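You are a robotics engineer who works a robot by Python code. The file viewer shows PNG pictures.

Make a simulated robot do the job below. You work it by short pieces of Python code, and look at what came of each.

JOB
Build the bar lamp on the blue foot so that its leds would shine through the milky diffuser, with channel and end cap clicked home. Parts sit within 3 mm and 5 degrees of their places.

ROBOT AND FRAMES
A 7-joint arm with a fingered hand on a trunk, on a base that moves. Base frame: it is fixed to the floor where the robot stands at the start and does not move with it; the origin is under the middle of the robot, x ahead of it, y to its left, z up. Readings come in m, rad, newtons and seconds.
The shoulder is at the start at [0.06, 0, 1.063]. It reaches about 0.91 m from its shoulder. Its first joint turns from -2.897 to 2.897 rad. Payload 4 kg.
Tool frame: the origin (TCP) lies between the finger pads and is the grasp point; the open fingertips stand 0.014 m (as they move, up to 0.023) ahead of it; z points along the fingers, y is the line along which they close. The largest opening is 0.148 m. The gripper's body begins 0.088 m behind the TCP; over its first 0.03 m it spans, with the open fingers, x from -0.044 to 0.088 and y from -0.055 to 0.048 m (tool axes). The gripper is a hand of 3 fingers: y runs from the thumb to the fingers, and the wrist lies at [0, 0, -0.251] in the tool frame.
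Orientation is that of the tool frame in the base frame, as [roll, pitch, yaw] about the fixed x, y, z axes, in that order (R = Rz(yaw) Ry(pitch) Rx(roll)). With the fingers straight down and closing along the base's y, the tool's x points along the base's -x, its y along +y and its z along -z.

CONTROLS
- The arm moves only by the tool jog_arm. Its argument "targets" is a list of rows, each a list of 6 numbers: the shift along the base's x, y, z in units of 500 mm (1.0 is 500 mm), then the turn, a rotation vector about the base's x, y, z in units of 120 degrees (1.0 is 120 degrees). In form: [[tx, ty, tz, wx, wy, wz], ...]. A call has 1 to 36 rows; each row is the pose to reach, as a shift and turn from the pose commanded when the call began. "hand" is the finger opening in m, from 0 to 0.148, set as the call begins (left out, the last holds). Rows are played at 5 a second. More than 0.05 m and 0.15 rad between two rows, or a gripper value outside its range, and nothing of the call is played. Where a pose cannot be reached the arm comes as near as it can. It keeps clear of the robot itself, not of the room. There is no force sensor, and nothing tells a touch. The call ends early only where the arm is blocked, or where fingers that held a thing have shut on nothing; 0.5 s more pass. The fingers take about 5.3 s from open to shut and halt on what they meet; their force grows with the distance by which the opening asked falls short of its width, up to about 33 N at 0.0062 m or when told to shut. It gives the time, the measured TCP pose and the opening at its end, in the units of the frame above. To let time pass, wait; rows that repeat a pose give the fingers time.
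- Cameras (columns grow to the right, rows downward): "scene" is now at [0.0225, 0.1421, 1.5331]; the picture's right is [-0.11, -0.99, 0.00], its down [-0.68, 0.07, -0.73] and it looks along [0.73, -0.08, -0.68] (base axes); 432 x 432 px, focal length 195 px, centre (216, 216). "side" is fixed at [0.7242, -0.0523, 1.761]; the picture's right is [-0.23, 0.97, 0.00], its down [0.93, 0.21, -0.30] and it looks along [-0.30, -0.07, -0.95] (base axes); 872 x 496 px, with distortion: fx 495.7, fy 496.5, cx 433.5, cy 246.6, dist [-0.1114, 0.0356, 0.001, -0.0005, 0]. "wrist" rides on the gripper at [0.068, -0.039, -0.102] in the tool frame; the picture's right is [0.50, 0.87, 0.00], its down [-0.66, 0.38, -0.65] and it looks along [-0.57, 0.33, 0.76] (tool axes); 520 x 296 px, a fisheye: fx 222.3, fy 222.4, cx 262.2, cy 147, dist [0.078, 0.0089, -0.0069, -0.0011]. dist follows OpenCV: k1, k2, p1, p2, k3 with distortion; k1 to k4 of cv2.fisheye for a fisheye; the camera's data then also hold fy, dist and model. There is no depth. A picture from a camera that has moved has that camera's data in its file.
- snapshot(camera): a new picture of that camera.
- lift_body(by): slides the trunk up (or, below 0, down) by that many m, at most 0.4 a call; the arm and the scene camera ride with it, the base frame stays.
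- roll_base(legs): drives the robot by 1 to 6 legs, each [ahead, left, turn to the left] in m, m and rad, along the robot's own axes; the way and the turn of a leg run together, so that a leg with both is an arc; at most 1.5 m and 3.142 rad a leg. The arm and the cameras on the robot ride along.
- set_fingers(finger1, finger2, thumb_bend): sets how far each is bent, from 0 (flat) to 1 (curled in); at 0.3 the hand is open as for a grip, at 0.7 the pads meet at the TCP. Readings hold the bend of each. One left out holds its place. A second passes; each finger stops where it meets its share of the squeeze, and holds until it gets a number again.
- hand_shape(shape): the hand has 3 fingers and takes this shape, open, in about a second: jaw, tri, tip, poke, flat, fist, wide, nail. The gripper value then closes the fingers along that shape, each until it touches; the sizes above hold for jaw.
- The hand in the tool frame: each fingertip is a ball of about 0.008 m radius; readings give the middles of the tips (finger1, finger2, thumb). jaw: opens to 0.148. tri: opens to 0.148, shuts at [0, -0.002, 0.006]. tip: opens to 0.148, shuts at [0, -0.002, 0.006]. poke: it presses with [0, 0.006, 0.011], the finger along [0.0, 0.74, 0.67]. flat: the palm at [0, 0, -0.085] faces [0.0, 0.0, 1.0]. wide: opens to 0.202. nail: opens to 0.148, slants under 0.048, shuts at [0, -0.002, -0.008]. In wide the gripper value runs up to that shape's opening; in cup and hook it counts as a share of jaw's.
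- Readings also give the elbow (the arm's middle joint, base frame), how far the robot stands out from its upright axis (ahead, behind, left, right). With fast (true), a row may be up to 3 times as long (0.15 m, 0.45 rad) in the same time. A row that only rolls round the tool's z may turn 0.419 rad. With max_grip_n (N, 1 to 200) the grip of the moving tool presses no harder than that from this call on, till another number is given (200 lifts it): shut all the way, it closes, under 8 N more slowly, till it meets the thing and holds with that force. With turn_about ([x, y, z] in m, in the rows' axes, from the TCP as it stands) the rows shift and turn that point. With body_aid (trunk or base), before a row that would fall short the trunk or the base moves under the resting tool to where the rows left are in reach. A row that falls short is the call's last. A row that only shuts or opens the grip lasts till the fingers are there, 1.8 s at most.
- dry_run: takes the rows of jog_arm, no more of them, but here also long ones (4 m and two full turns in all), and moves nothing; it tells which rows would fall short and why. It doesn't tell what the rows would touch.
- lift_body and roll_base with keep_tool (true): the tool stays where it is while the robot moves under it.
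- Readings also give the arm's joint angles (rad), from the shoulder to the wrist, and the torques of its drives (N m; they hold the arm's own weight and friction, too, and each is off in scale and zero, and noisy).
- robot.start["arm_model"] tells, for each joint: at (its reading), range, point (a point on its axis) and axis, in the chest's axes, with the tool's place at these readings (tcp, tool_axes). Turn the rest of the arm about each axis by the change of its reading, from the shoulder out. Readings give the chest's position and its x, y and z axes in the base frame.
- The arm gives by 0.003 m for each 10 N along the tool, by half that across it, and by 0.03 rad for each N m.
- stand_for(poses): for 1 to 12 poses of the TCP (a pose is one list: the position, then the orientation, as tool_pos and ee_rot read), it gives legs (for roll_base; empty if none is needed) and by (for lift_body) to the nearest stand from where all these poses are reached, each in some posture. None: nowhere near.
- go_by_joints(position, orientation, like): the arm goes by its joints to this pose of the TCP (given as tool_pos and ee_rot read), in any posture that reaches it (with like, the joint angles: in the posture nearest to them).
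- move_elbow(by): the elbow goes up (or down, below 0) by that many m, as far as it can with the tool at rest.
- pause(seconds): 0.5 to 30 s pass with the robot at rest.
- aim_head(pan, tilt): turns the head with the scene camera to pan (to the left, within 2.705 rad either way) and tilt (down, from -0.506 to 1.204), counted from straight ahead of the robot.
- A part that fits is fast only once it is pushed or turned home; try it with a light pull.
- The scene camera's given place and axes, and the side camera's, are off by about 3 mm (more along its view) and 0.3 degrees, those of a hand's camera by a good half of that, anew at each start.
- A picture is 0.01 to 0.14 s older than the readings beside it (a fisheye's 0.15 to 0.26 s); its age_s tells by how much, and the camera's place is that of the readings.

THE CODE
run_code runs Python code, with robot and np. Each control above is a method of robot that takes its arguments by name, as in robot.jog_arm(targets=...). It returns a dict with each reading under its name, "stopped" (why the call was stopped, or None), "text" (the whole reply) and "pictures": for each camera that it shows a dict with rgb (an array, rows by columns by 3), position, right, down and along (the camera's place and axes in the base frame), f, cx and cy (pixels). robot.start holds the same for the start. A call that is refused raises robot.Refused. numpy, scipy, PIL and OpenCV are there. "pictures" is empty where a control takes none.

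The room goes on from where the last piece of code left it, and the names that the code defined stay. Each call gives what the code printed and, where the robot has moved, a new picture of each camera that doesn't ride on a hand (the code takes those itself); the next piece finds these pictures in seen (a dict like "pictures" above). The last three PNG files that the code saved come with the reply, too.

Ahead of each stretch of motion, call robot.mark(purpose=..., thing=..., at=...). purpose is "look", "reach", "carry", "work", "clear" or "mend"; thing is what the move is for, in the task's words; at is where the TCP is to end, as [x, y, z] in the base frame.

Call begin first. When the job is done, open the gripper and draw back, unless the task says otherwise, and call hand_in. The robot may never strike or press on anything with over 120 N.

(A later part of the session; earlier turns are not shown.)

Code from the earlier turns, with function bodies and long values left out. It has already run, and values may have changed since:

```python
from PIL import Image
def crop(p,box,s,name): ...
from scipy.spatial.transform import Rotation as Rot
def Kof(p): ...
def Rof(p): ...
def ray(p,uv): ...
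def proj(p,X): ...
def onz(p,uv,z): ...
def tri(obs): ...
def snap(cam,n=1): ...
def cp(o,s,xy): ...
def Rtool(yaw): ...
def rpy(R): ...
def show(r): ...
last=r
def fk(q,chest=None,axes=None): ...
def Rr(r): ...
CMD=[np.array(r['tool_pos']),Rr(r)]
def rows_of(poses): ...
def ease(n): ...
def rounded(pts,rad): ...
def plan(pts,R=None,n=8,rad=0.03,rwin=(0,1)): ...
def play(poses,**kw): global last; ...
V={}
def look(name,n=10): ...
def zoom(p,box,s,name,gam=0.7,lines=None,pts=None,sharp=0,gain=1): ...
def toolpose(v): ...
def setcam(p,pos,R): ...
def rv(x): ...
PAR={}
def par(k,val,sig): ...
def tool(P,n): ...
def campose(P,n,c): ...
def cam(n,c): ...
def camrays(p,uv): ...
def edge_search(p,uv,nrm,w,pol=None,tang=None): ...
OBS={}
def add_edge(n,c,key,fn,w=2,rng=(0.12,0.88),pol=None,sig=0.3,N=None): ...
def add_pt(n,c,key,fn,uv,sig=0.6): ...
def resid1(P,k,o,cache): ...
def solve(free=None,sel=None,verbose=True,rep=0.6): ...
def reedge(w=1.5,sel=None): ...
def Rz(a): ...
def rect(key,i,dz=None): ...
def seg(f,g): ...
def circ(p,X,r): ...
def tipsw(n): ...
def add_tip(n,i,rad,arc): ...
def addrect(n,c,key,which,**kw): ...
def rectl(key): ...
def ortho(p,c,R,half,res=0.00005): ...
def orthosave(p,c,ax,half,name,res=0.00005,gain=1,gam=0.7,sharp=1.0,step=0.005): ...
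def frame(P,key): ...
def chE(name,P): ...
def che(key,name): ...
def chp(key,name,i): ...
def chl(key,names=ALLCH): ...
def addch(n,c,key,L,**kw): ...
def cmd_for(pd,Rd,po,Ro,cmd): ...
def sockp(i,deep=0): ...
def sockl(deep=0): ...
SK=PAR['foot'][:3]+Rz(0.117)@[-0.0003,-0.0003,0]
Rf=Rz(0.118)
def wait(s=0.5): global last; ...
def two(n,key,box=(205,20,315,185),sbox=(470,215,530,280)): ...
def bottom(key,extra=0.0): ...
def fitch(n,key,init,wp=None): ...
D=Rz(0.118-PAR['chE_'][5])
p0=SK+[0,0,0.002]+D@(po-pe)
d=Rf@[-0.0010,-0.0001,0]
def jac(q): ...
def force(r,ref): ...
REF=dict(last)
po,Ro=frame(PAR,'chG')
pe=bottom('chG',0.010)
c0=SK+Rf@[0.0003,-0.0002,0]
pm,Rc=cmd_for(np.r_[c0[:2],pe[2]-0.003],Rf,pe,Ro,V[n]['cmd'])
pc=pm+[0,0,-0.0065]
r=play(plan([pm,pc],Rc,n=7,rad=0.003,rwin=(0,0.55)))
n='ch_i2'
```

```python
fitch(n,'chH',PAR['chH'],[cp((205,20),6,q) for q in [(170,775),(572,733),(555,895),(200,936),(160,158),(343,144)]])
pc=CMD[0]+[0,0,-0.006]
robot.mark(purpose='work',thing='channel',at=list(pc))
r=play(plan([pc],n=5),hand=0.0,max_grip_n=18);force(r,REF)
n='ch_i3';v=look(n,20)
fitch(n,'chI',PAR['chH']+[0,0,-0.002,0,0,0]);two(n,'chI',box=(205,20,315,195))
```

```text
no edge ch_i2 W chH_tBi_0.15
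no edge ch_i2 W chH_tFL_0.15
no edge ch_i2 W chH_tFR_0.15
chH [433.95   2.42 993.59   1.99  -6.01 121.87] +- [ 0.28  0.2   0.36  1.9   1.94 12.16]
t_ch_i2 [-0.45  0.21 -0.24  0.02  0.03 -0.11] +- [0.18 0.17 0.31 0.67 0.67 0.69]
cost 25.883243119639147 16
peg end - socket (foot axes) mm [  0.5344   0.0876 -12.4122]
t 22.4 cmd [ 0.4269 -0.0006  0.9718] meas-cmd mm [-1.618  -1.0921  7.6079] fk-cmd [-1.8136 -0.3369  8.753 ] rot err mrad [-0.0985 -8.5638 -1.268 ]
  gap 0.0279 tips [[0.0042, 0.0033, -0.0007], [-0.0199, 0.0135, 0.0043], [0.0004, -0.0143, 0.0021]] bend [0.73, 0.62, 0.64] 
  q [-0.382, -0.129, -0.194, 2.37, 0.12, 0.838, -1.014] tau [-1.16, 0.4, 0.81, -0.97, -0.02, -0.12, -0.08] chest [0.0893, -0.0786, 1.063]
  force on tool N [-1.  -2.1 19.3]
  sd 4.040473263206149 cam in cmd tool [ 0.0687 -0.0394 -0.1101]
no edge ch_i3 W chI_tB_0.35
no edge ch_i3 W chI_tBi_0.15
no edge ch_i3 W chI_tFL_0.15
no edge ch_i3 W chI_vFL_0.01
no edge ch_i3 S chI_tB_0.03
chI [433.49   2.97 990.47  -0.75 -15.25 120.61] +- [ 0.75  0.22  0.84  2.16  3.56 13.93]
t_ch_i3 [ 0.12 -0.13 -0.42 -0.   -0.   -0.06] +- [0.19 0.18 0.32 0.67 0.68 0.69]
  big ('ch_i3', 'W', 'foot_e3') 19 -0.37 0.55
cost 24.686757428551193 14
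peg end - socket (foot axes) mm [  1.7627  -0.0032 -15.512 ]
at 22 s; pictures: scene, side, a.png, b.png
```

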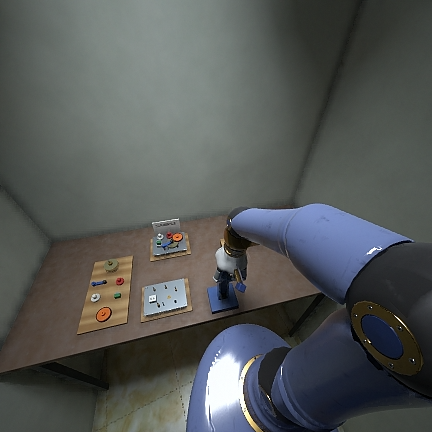

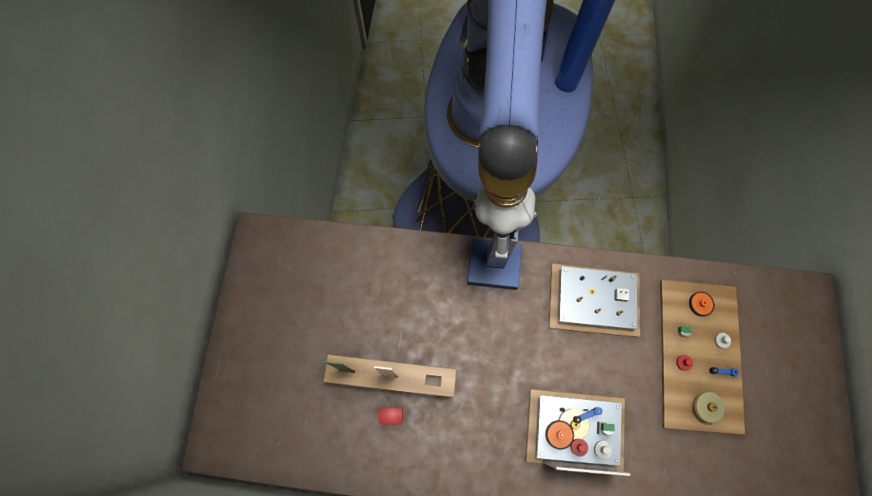

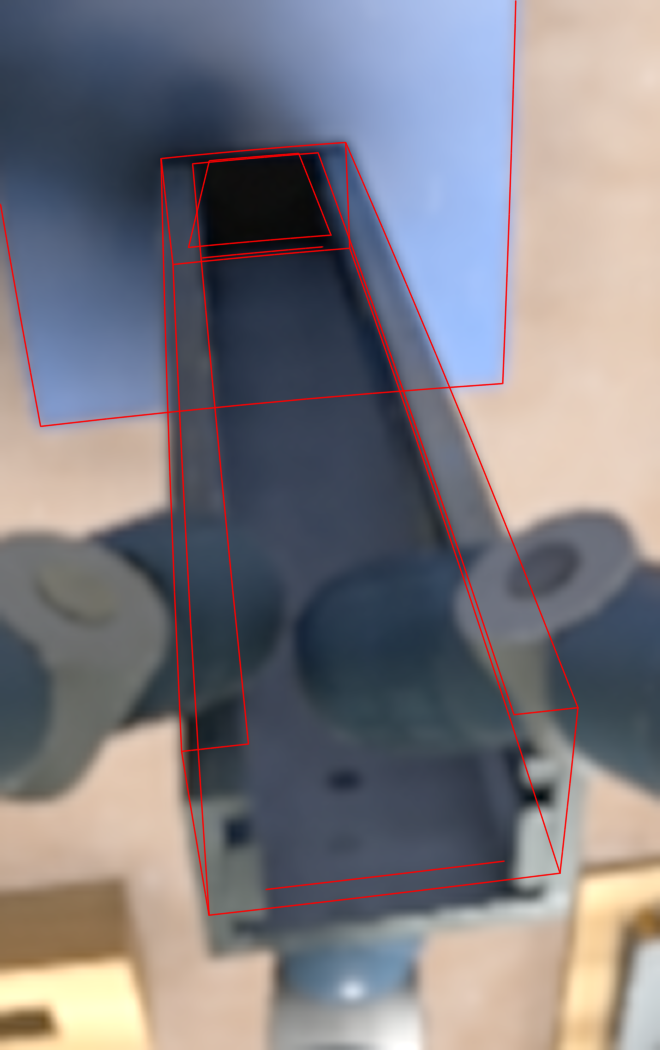

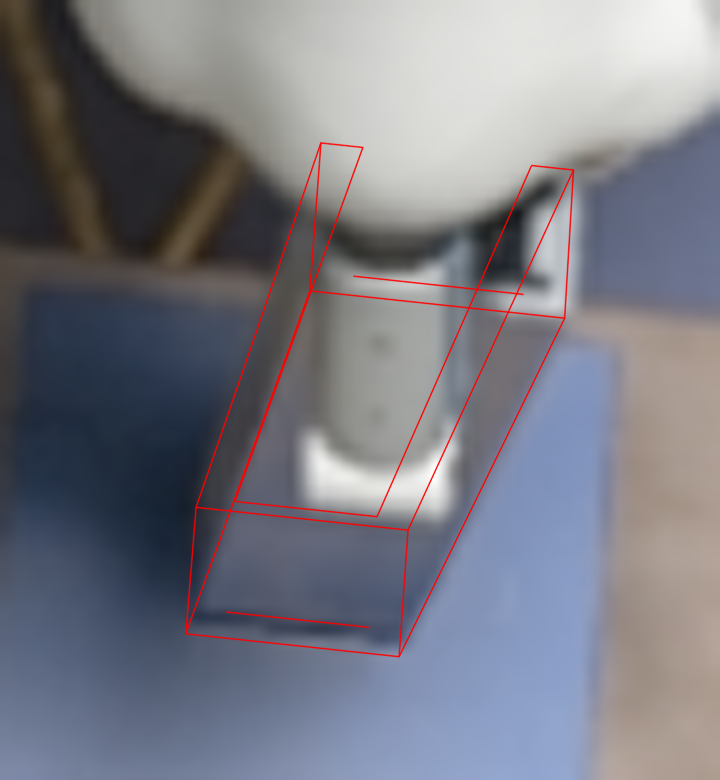

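```python
def clear(n):
    for k in [k for k in OBS if k[0]==n]: OBS.pop(k)
clear('ch_i2');clear('ch_i3')
fitch('ch_i2','chH',PAR['chH'],[cp((205,20),6,q) for q in [(170,775),(572,733),(555,895),(200,936),(160,158),(343,144)]])
fitch('ch_i3','chI',PAR['chH'],[cp((205,20),6,q) for q in [(183,800),(588,756),(567,916),(210,956),(161,158),(346,143)]])
two('ch_i3','chI',box=(205,20,315,195))
ims=[]
for n in ('ch_i1','ch_i2','ch_i3'):
    zoom(cam(n,'S'),(480,230,525,278),11,'c.png',gain=1.2);ims.append(np.array(Image.open('c.png')))
Image.fromarray(np.hstack(ims)).save('c.png')
print('rack: top above rack',PAR['chA'][2]-PAR['rack'][2],' now',PAR['chH'][2]-PAR['foot'][2],PAR['chI'][2]-PAR['foot'][2])
```

```text
chH [434.35   2.53 995.46   0.96  -0.58 131.94] +- [0.23 0.19 0.33 1.8  1.53 6.13]
t_ch_i2 [-0.4   0.2  -0.31  0.07  0.08 -0.12] +- [0.18 0.16 0.3  0.67 0.67 0.69]
cost 24.604605157043324 19
peg end - socket (foot axes) mm [ -0.063    0.0821 -10.5468]
no edge ch_i3 W chI_tB_0.35
no edge ch_i3 W chI_vFL_0.01
no edge ch_i3 S chI_tB_0.03
chI [434.94   2.99 994.99  -1.11   2.49 131.83] +- [0.53 0.2  0.57 1.91 2.47 6.35]
t_ch_i3 [ 0.12 -0.14 -0.43  0.08 -0.01 -0.07] +- [0.19 0.17 0.32 0.67 0.68 0.69]
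  big ('ch_i3', 'W', 'foot_e3') 19 -0.37 0.55
cost 24.966820752147648 16
peg end - socket (foot axes) mm [ -0.0254   0.1572 -11.012 ]
rack: top above rack 0.1719910767118109  now 0.17230972074306905 0.171844006110502
at 22 s; pictures: a.png, b.png, c.png
```

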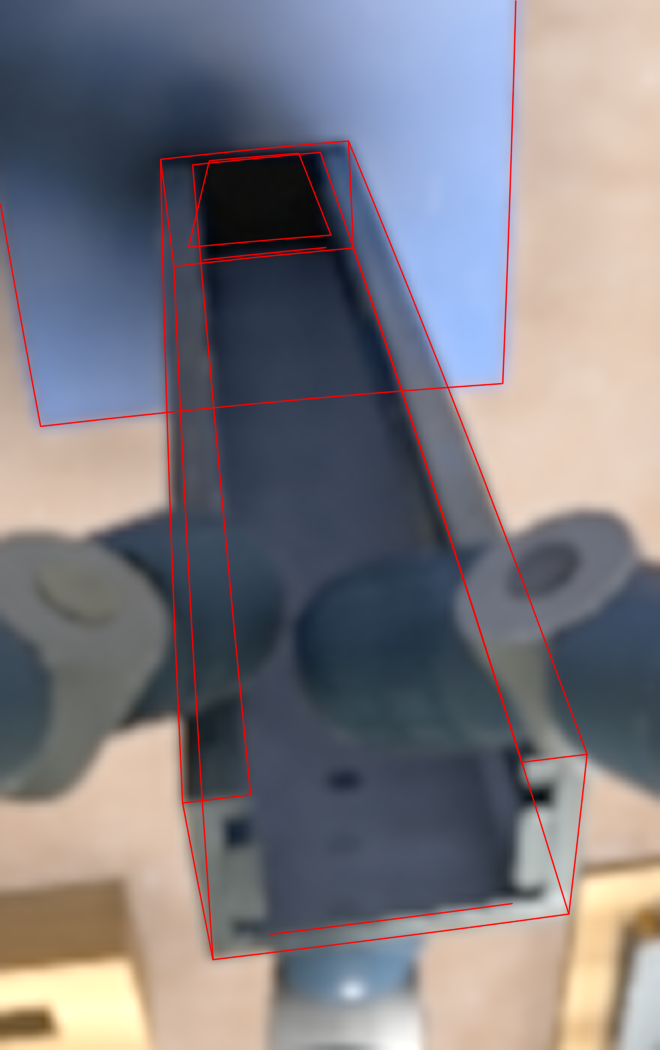

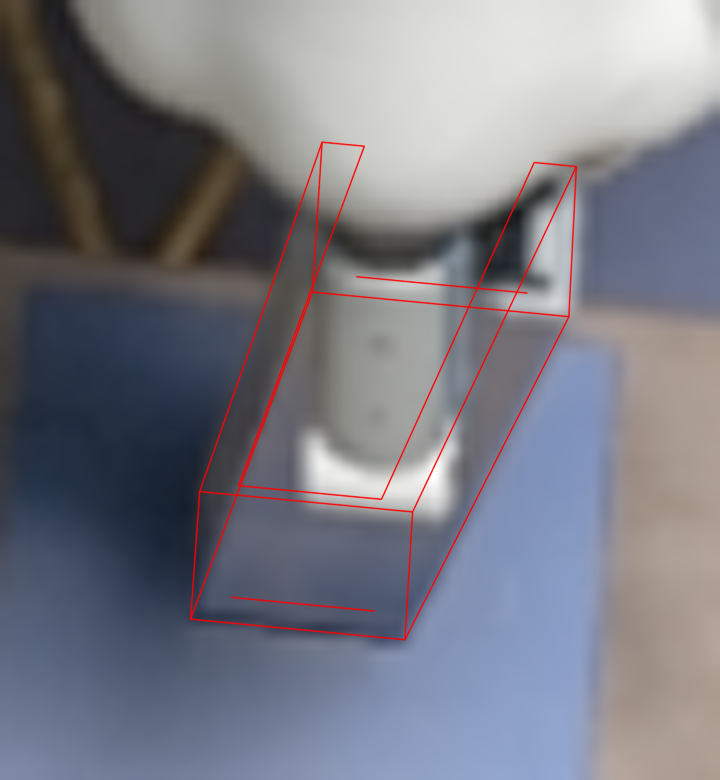

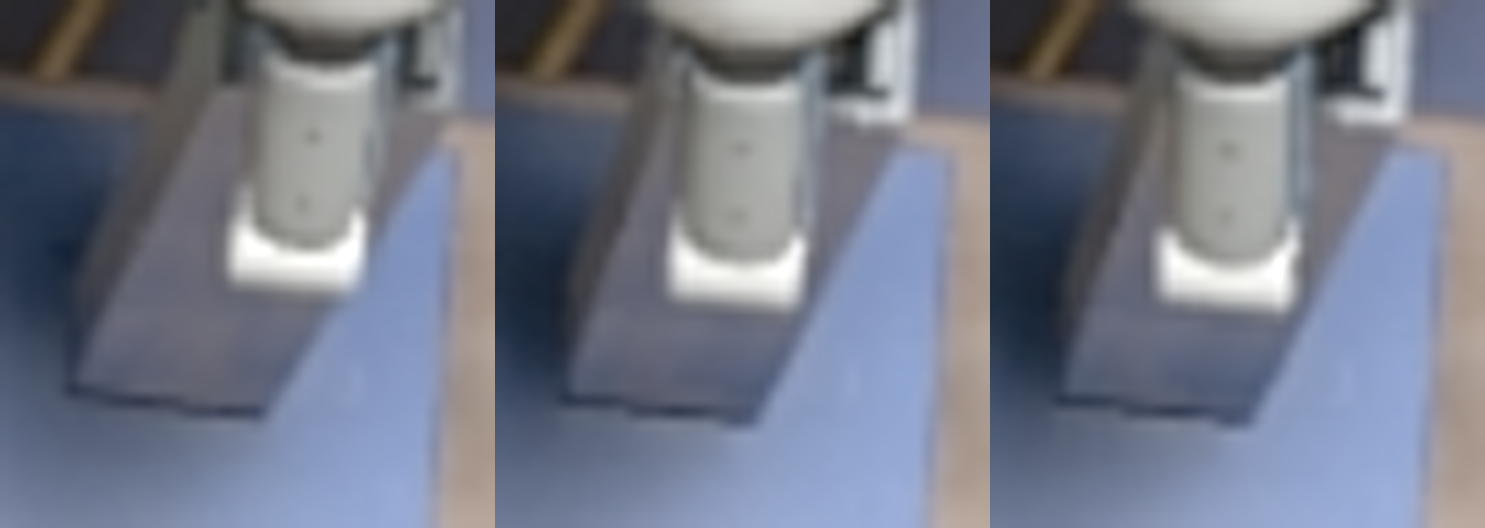

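```python
pc=CMD[0]+[0,0,0.0115]
robot.mark(purpose='work',thing='channel',at=list(pc))
r=play(plan([pc],n=5));force(r,REF)
n='ch_pull';v=look(n,20);tool(PAR,n)
addrect(n,'W','foot',[0,1,(2,.03,.2),(2,.85,.97),3],pol=[-1,0.3,1.6]);solve(['t_'+n],lambda k:k[0]==n)
two(n,'chI',box=(205,20,315,195))
ims=[]
for m in ('ch_i3','ch_pull'):
    zoom(cam(m,'S'),(462,225,528,295),11,'c.png',gain=1.2);ims.append(np.array(Image.open('c.png')))
Image.fromarray(np.hstack(ims)).save('c.png')
```

```text
t 23.8 cmd [ 0.4269 -0.0006  0.9833] meas-cmd mm [-1.018   0.1079 -0.5921] fk-cmd [-0.7289 -0.5722  0.2278] rot err mrad [ 1.5237 -0.4796 -2.2366]
  gap 0.0269 tips [[0.0015, -0.0008, -0.0037], [-0.0192, 0.0126, 0.0063], [0.0004, -0.0143, 0.0021]] bend [0.75, 0.61, 0.64] 
  q [-0.382, -0.133, -0.192, 2.36, 0.117, 0.862, -1.011] tau [-0.46, -6.28, 0.37, -6.77, 0.4, 0.26, -0.14] chest [0.0921, -0.079, 1.0627]
  force on tool N [ 1.7 -0.5 -4.9]
  sd 3.101803106231789 cam in cmd tool [ 0.067  -0.0397 -0.1012]
t_ch_pull [-0.6  -0.44 -0.54 -0.19  0.36 -0.14] +- [0.19 0.19 0.32 0.67 0.68 0.69]
  big ('ch_pull', 'W', 'foot_e2_0.03') 6 0.32 0.9
cost 29.29919363614457 5
at 24 s; pictures: scene, side, a.png, b.png, c.png
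```

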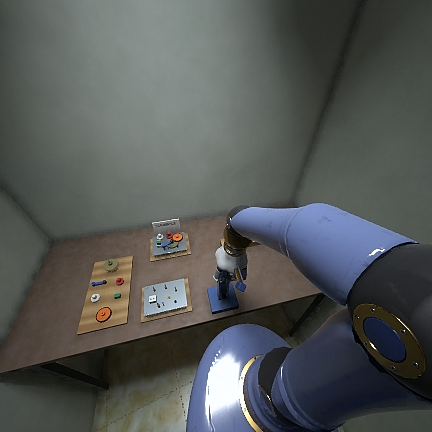

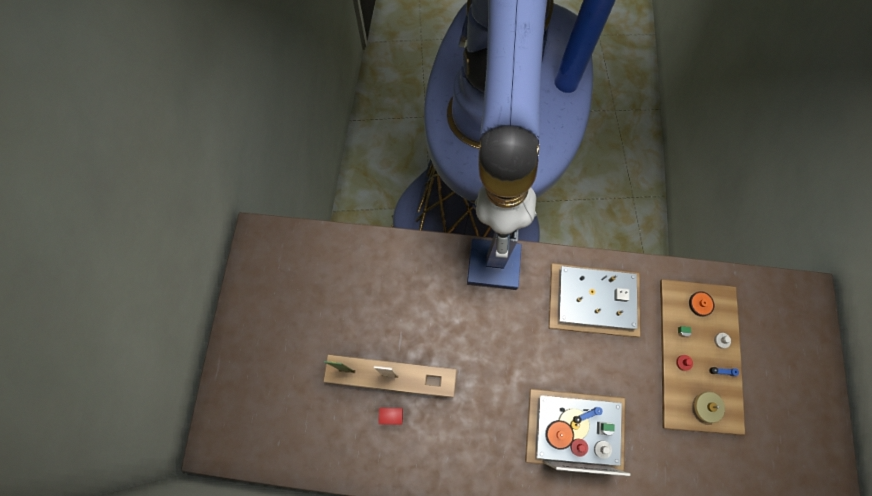

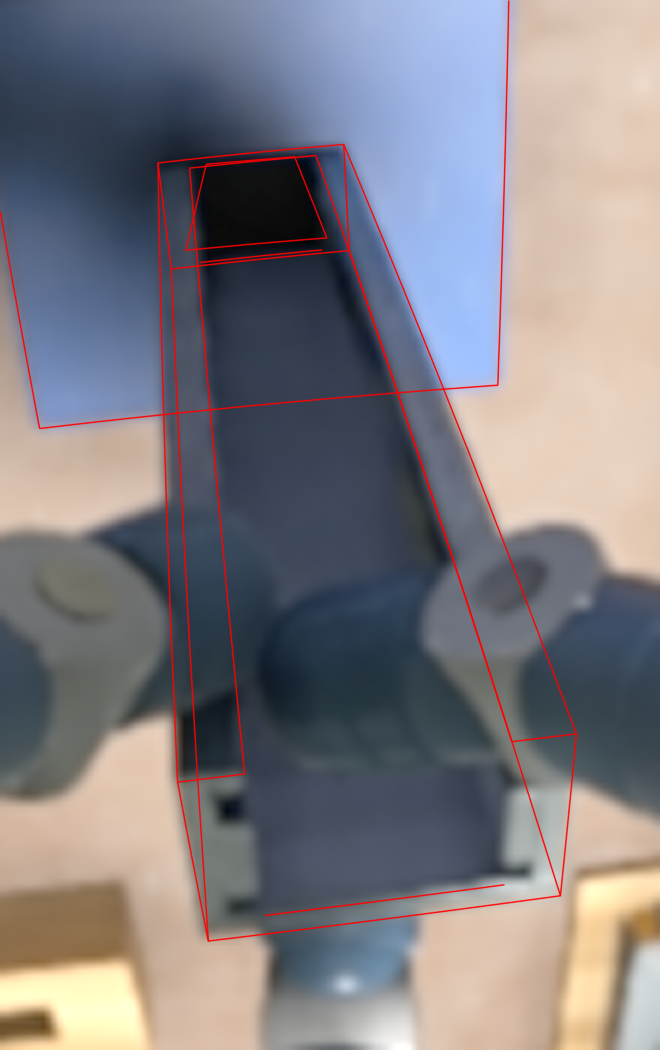

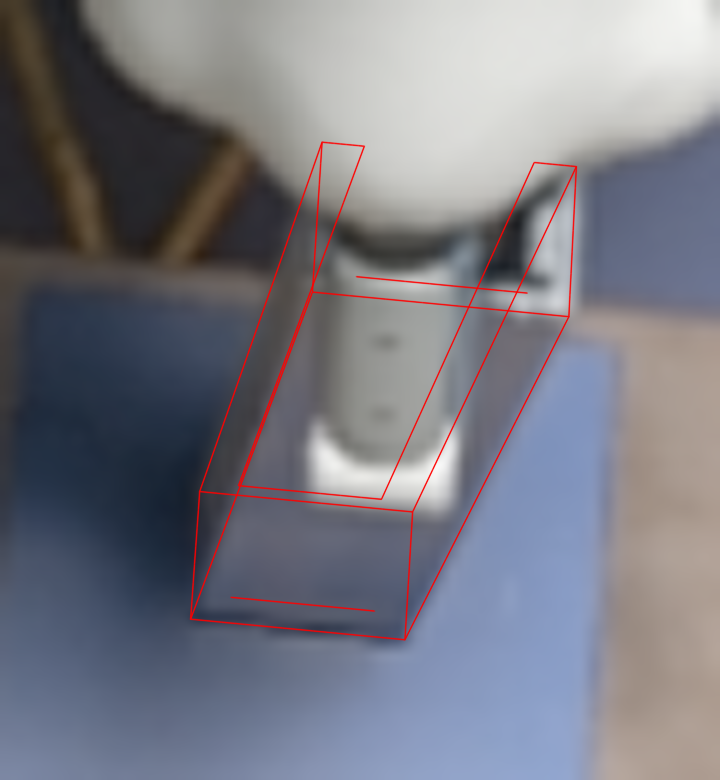

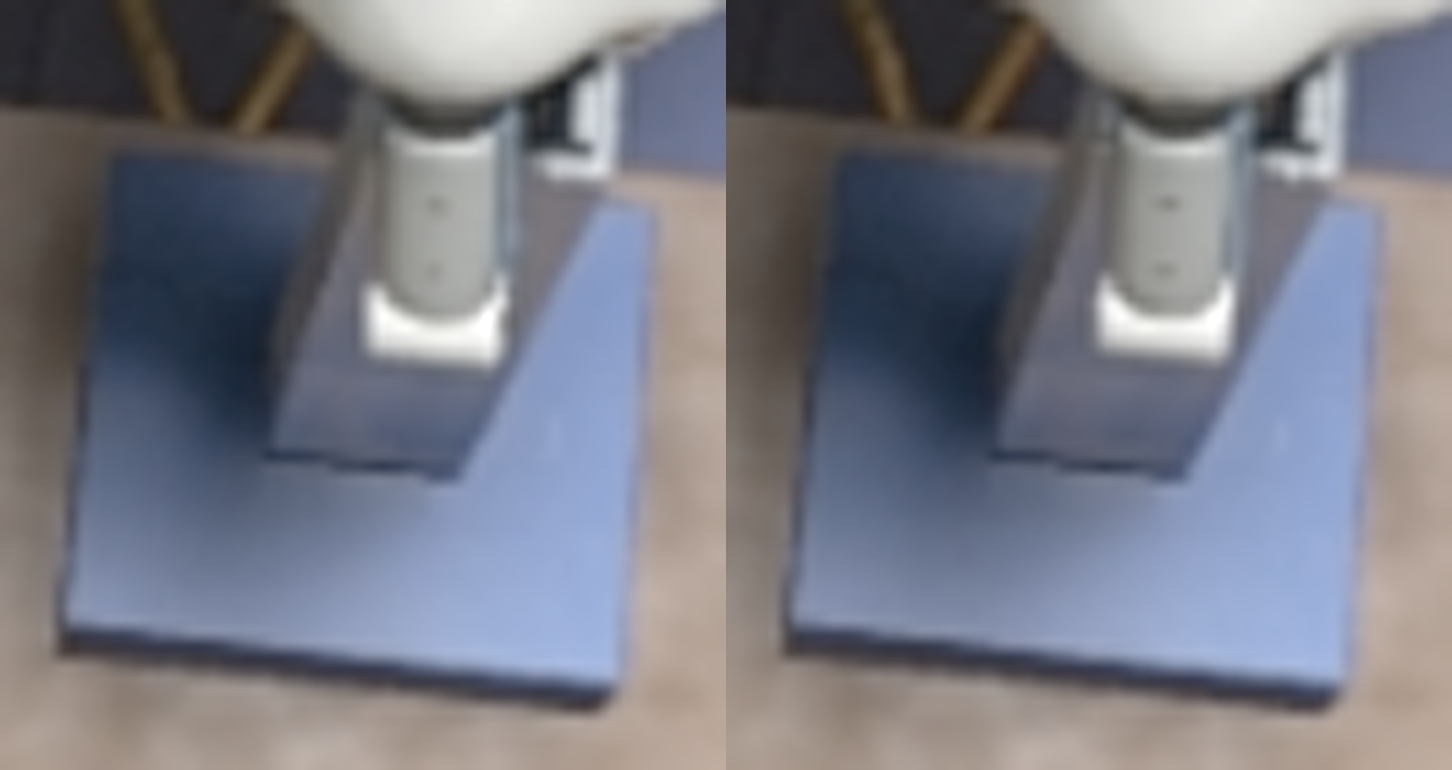

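```python
def stE(name,dims):
    t,Wd,L=dims;f,b,h=-t/2,t/2,Wd/2
    return {'tF':([f,-h,0],[f,h,0]),'tB':([b,-h,0],[b,h,0]),'tL':([f,h,0],[b,h,0]),'tR':([f,-h,0],[b,-h,0]),'tM':([0,-h,0],[0,h,0]),
     'vFL':([f,h,0],[f,h,-L]),'vFR':([f,-h,0],[f,-h,-L]),'vBL':([b,h,0],[b,h,-L]),'vBR':([b,-h,0],[b,-h,-L]),
     'bF':([f,-h,-L],[f,h,-L]),'bB':([b,-h,-L],[b,h,-L]),'bL':([f,h,-L],[b,h,-L]),'bR':([f,-h,-L],[b,-h,-L]),'bM':([0,-h,-L],[0,h,-L])}[name]
ALLST='tF tB tL tR vFL vFR vBL vBR bF bB bL bR'.split()
def ste(key,name):
    dk=key[:3]+'d'
    def f(P):
        p,R=frame(P,key);a,b=stE(name,P[dk]);return p+R@a,p+R@b
    return f
def stp(key,name,i):
    g=ste(key,name);return lambda P:g(P)[i]
def stl(key,names=ALLST,col=(255,0,0)): return [(np.array(ste(key,n)(PAR)),col) for n in names]
def addst(n,c,key,L,**kw):
    for e in L:
        if isinstance(e,str): e=(e,.15,.85)
        add_edge(n,c,'%s_%s_%.2f'%(key,e[0],e[1]),ste(key,e[0]),rng=e[1:3],**kw)
par('ledd',[0.0016,0.0287,0.16],[.0003,.001,.01]);par('difd',[0.003,0.0287,0.16],[.0004,.001,.01])
par('ledA',[0.700,-0.2225,0.974,0,0,0.125],[.01]*3+[.1]*3);par('difA',[0.690,-0.144,0.974,0,0,0.125],[.01]*3+[.1]*3)
for key,sp,wp in (('difA',[(449,225),(573,238)],[(580,455),(823,441)]),('ledA',[(100,188),(222,202)],[(48,512),(230,491)])):
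    for j in (0,1):
        add_pt('start','S',key+'p%d'%j,stp(key,'tM',j),cp((310,335),7,sp[j]),0.6);add_pt('ch_hover','W',key+'p%d'%j,stp(key,'tM',j),cp((80,30),8,wp[j]),0.6)
ssel=lambda k:k[2][:4] in('ledA','difA')
solve(['ledA','difA'],ssel,verbose=False)
for key,y in (('ledA',-0.08),('difA',0)):
    b=PAR['rack'][:3]+Rz(PAR['rack'][3])@[0,y,0];d=PAR[key][:3]-b;PAR[key][3:5]=[-d[1]/d[2],d[0]/d[2]]
for m in ('ch_hover','ch_pre','ch_up'):
    addst(m,'W','ledA',[('vFR',.03,.8),('vBL',.03,.8),'tB'],pol=[1,-.5,0.3]) if False else addst(m,'W','ledA',[('vFR',.03,.8),('vBL',.03,.8),'tB'],w=1.5)
    addst(m,'W','difA',[('vFR',.55,.8),('vBL',.1,.8)]+(['tB','tF'] if m!='ch_pre' else []),w=1.5)
addst('start','S','ledA',[('vBR',.05,.8),('vFL',.05,.8)],w=1.5);addst('start','S','difA',[('vFL',.1,.8)],w=1.5)
solve(['ledA','difA','ledd','difd'],ssel,verbose=False);reedge(1.2,ssel);solve(['ledA','difA','ledd','difd'],ssel)
zoom(cam('ch_pre','W'),(45,45,235,135),7,'a.png',lines=stl('ledA')+stl('difA'))
p,R=frame(PAR,'ledA')
a=[orthosave(cam(m,'W'),p+R@[-0.0008,0,-0.03],(R[:,1],-R[:,2]),(0.02,0.04),None,res=0.0001) for m in ('ch_pre','ch_hover','rolled')]
Image.fromarray(np.hstack(a)).save('b.png')
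```

```text
no edge ch_pre W ledA_tB_0.15
no edge ch_up W ledA_tB_0.15
ledA [ 700.66 -222.08  968.33    1.3   -23.41  130.11] +- [0.3  0.48 0.78 6.93 4.18 8.74]
difA [ 690.01 -143.2   971.04   -6.97  -38.25  126.83] +- [ 0.5   0.42  1.02  4.83  5.44 10.94]
ledd [  1.23  28.5  160.  ] +- [ 0.24  0.6  10.  ]
difd [  3.19  28.28 160.  ] +- [ 0.16  0.43 10.  ]
  big ('ch_hover', 'W', 'ledAp0') 3 -0.33 0.93
  big ('ch_hover', 'W', 'ledAp1') 3 -0.47 0.42
cost 38.34883153361989 28
at 24 s; pictures: a.png, b.png
```

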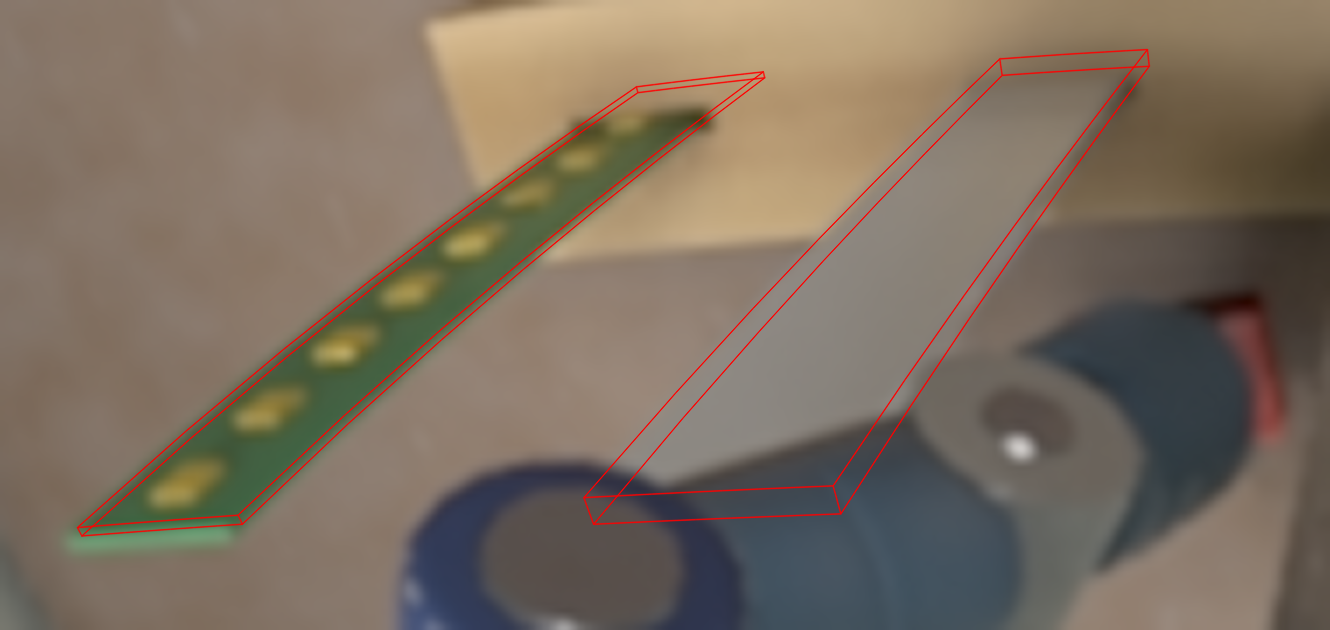

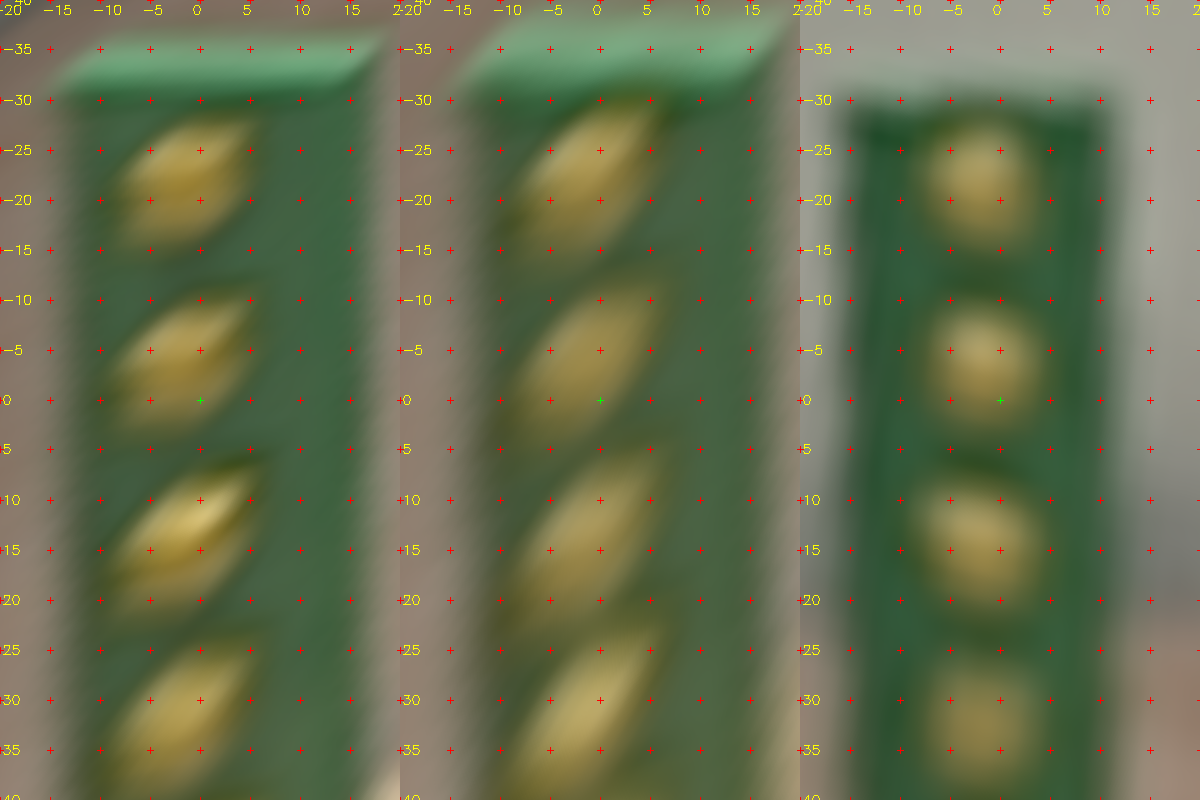

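```python
R7=Rtool(0.125)
p1=CMD[0]+[0,0,0.045]
robot.mark(purpose='clear',thing='channel',at=list(p1))
r=play([(CMD[0]+[0,0,z],CMD[1]) for z in (-0.0008,-0.001,-0.001,0.0,0.003,0.010,0.021,0.034,0.045)],hand=0.05,max_grip_n=200)
v=look('ch_free',24)
zoom(cam('ch_free','W'),(160,10,360,185),6,'a.png',lines=chl('chI')+[rectl('foot')],gain=1.3)
zoom(cam('ch_free','S'),(462,215,532,295),11,'b.png',gain=1.2)
```

```text
t 27.0 cmd [ 0.4269 -0.0006  1.0283] meas-cmd mm [-2.718   0.9079  2.0079] fk-cmd [-1.8303  0.0273  1.8921] rot err mrad [2.3785 1.3329 2.7619]
  gap 0.0505 tips [[0.0283, 0.017, 0.006], [-0.0291, 0.0176, 0.0058], [0.0002, -0.0321, 0.0055]] bend [0.57, 0.56, 0.56] 
  q [-0.379, -0.208, -0.176, 2.269, 0.091, 1.023, -0.969] tau [-0.34, -3.99, 0.08, -6.14, 0.2, -0.05, -0.03] chest [0.0918, -0.0789, 1.0628]
  sd 4.33588685539 cam in cmd tool [ 0.0698 -0.0411 -0.1041]
at 27 s; pictures: scene, side, a.png, b.png
```

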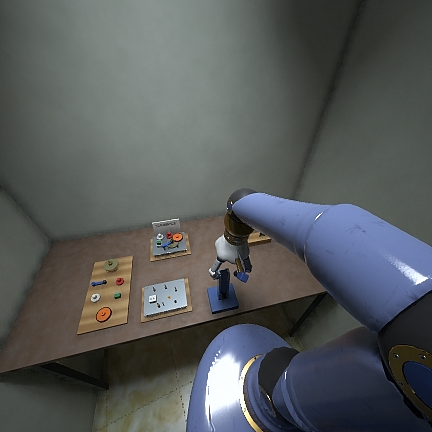

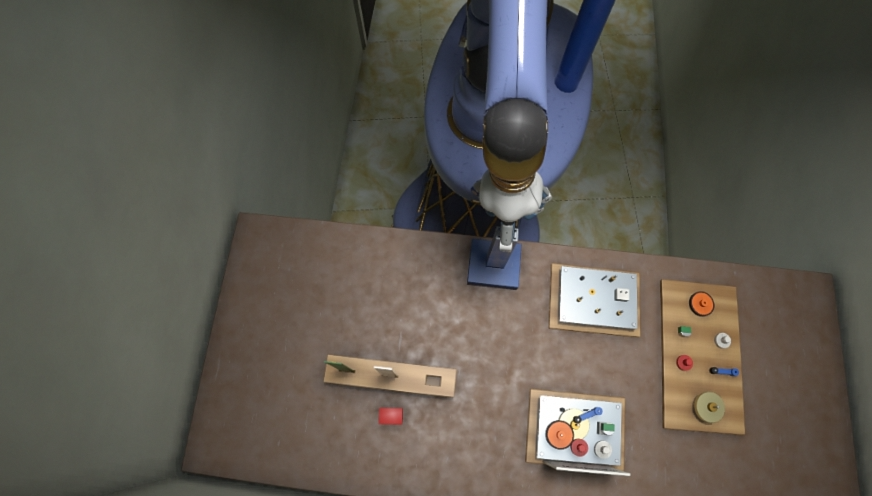

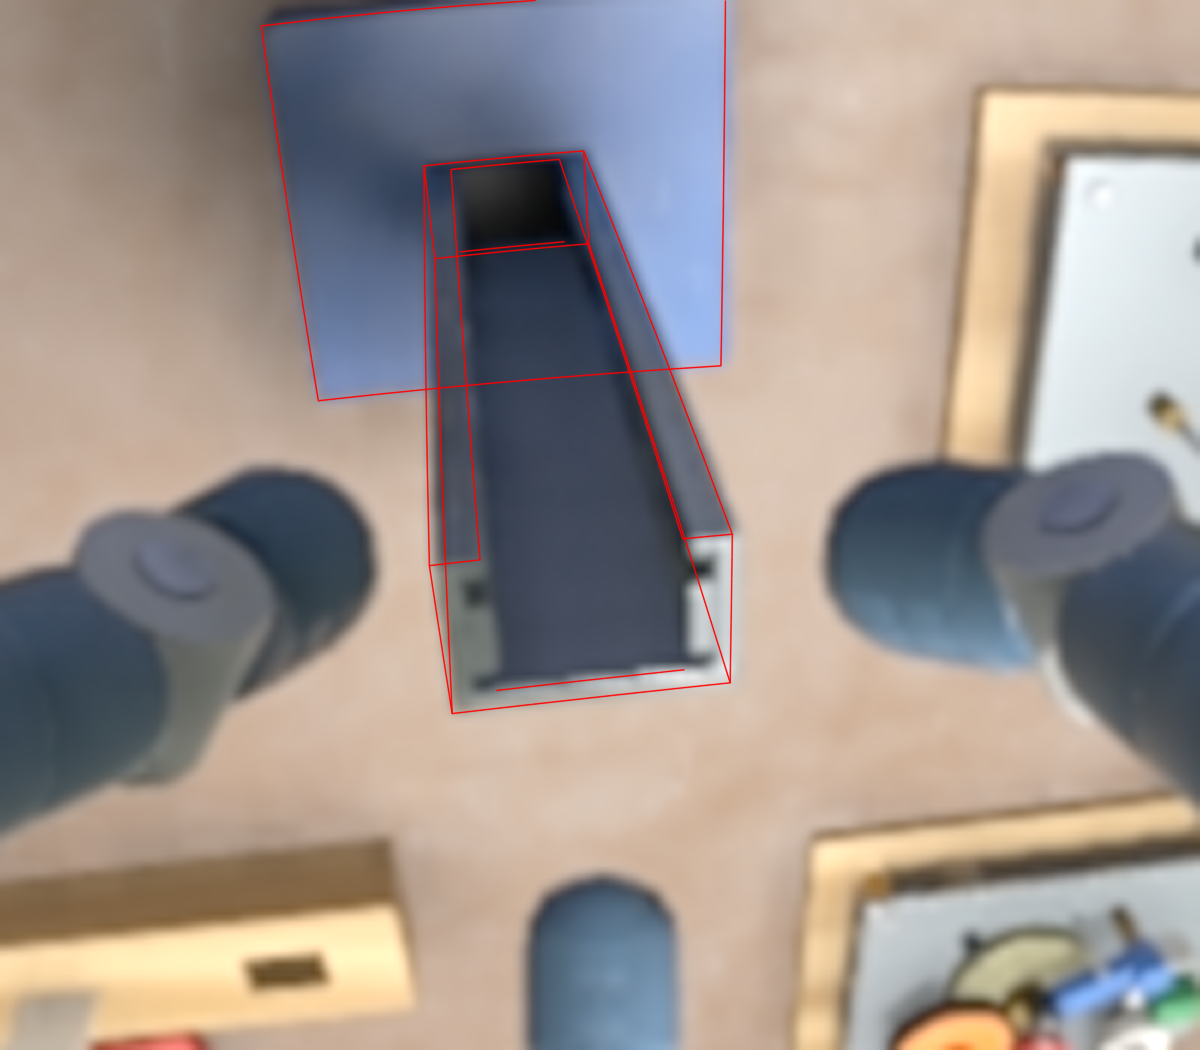

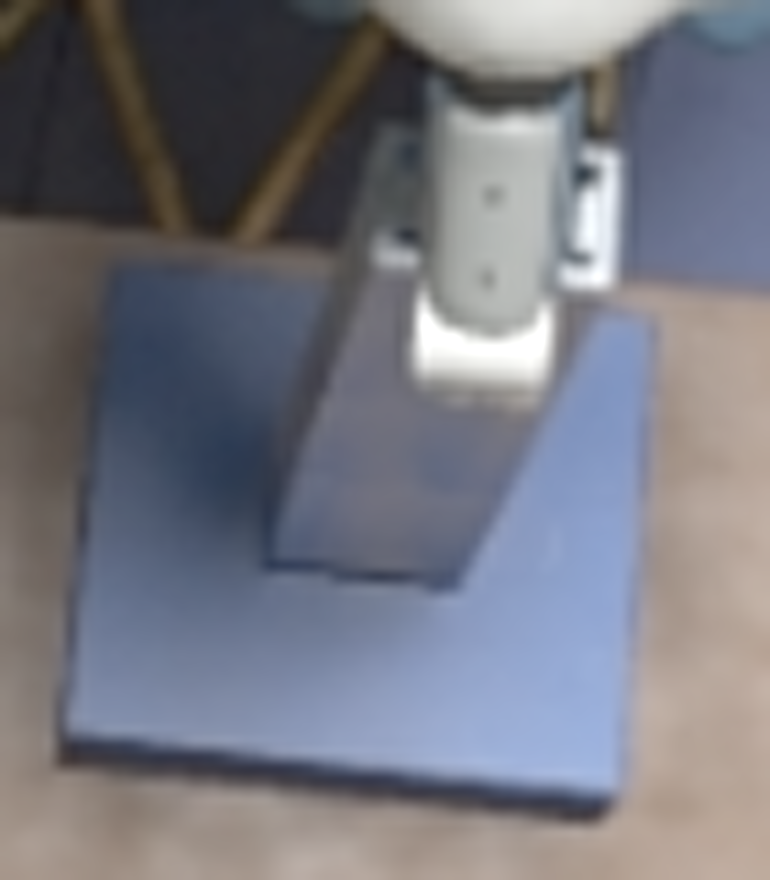

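```python
ex=np.array([np.cos(0.125),np.sin(0.125),0])
g=np.array([0.7012,-0.2225,0.998])+0.0032*ex
robot.mark(purpose='reach',thing='led board',at=list(g))
r=play(plan([[g[0]-0.03,g[1]+0.024,1.04],g],R7,n=14,rad=0.06,rwin=(0,0.9)),hand=0.026)
n='led_hover';v=look(n,24)
zoom(cam(n,'W'),(130,10,390,190),5,'a.png',lines=stl('ledA')+stl('difA')+[rectl('rack')],gain=1.2)
zoom(cam(n,'S'),(475,215,530,280),16,'b.png',gain=1.0,gam=1,lines=chl('chI'))
```

```text
t 30.1 cmd [ 0.7044 -0.2221  0.998 ] meas-cmd mm [-0.075  0.901  0.2  ] fk-cmd [-0.3471 -1.8804  0.5853] rot err mrad [-0.4501  3.5644  1.2037]
  gap 0.027 tips [[0.0186, 0.0112, 0.0056], [-0.0181, 0.0101, 0.0065], [0.0008, -0.021, 0.0061]] bend [0.63, 0.63, 0.63] 
  q [0.023, 0.756, -0.442, 1.094, 0.304, 1.354, -0.546] tau [-0.65, -18.39, -1.97, -5.91, 0.04, -0.06, 0.0] chest [0.0908, -0.0796, 1.0631]
  sd 4.486552908040282 cam in cmd tool [ 0.0668 -0.0388 -0.1027]
at 30 s; pictures: scene, side, a.png, b.png
```

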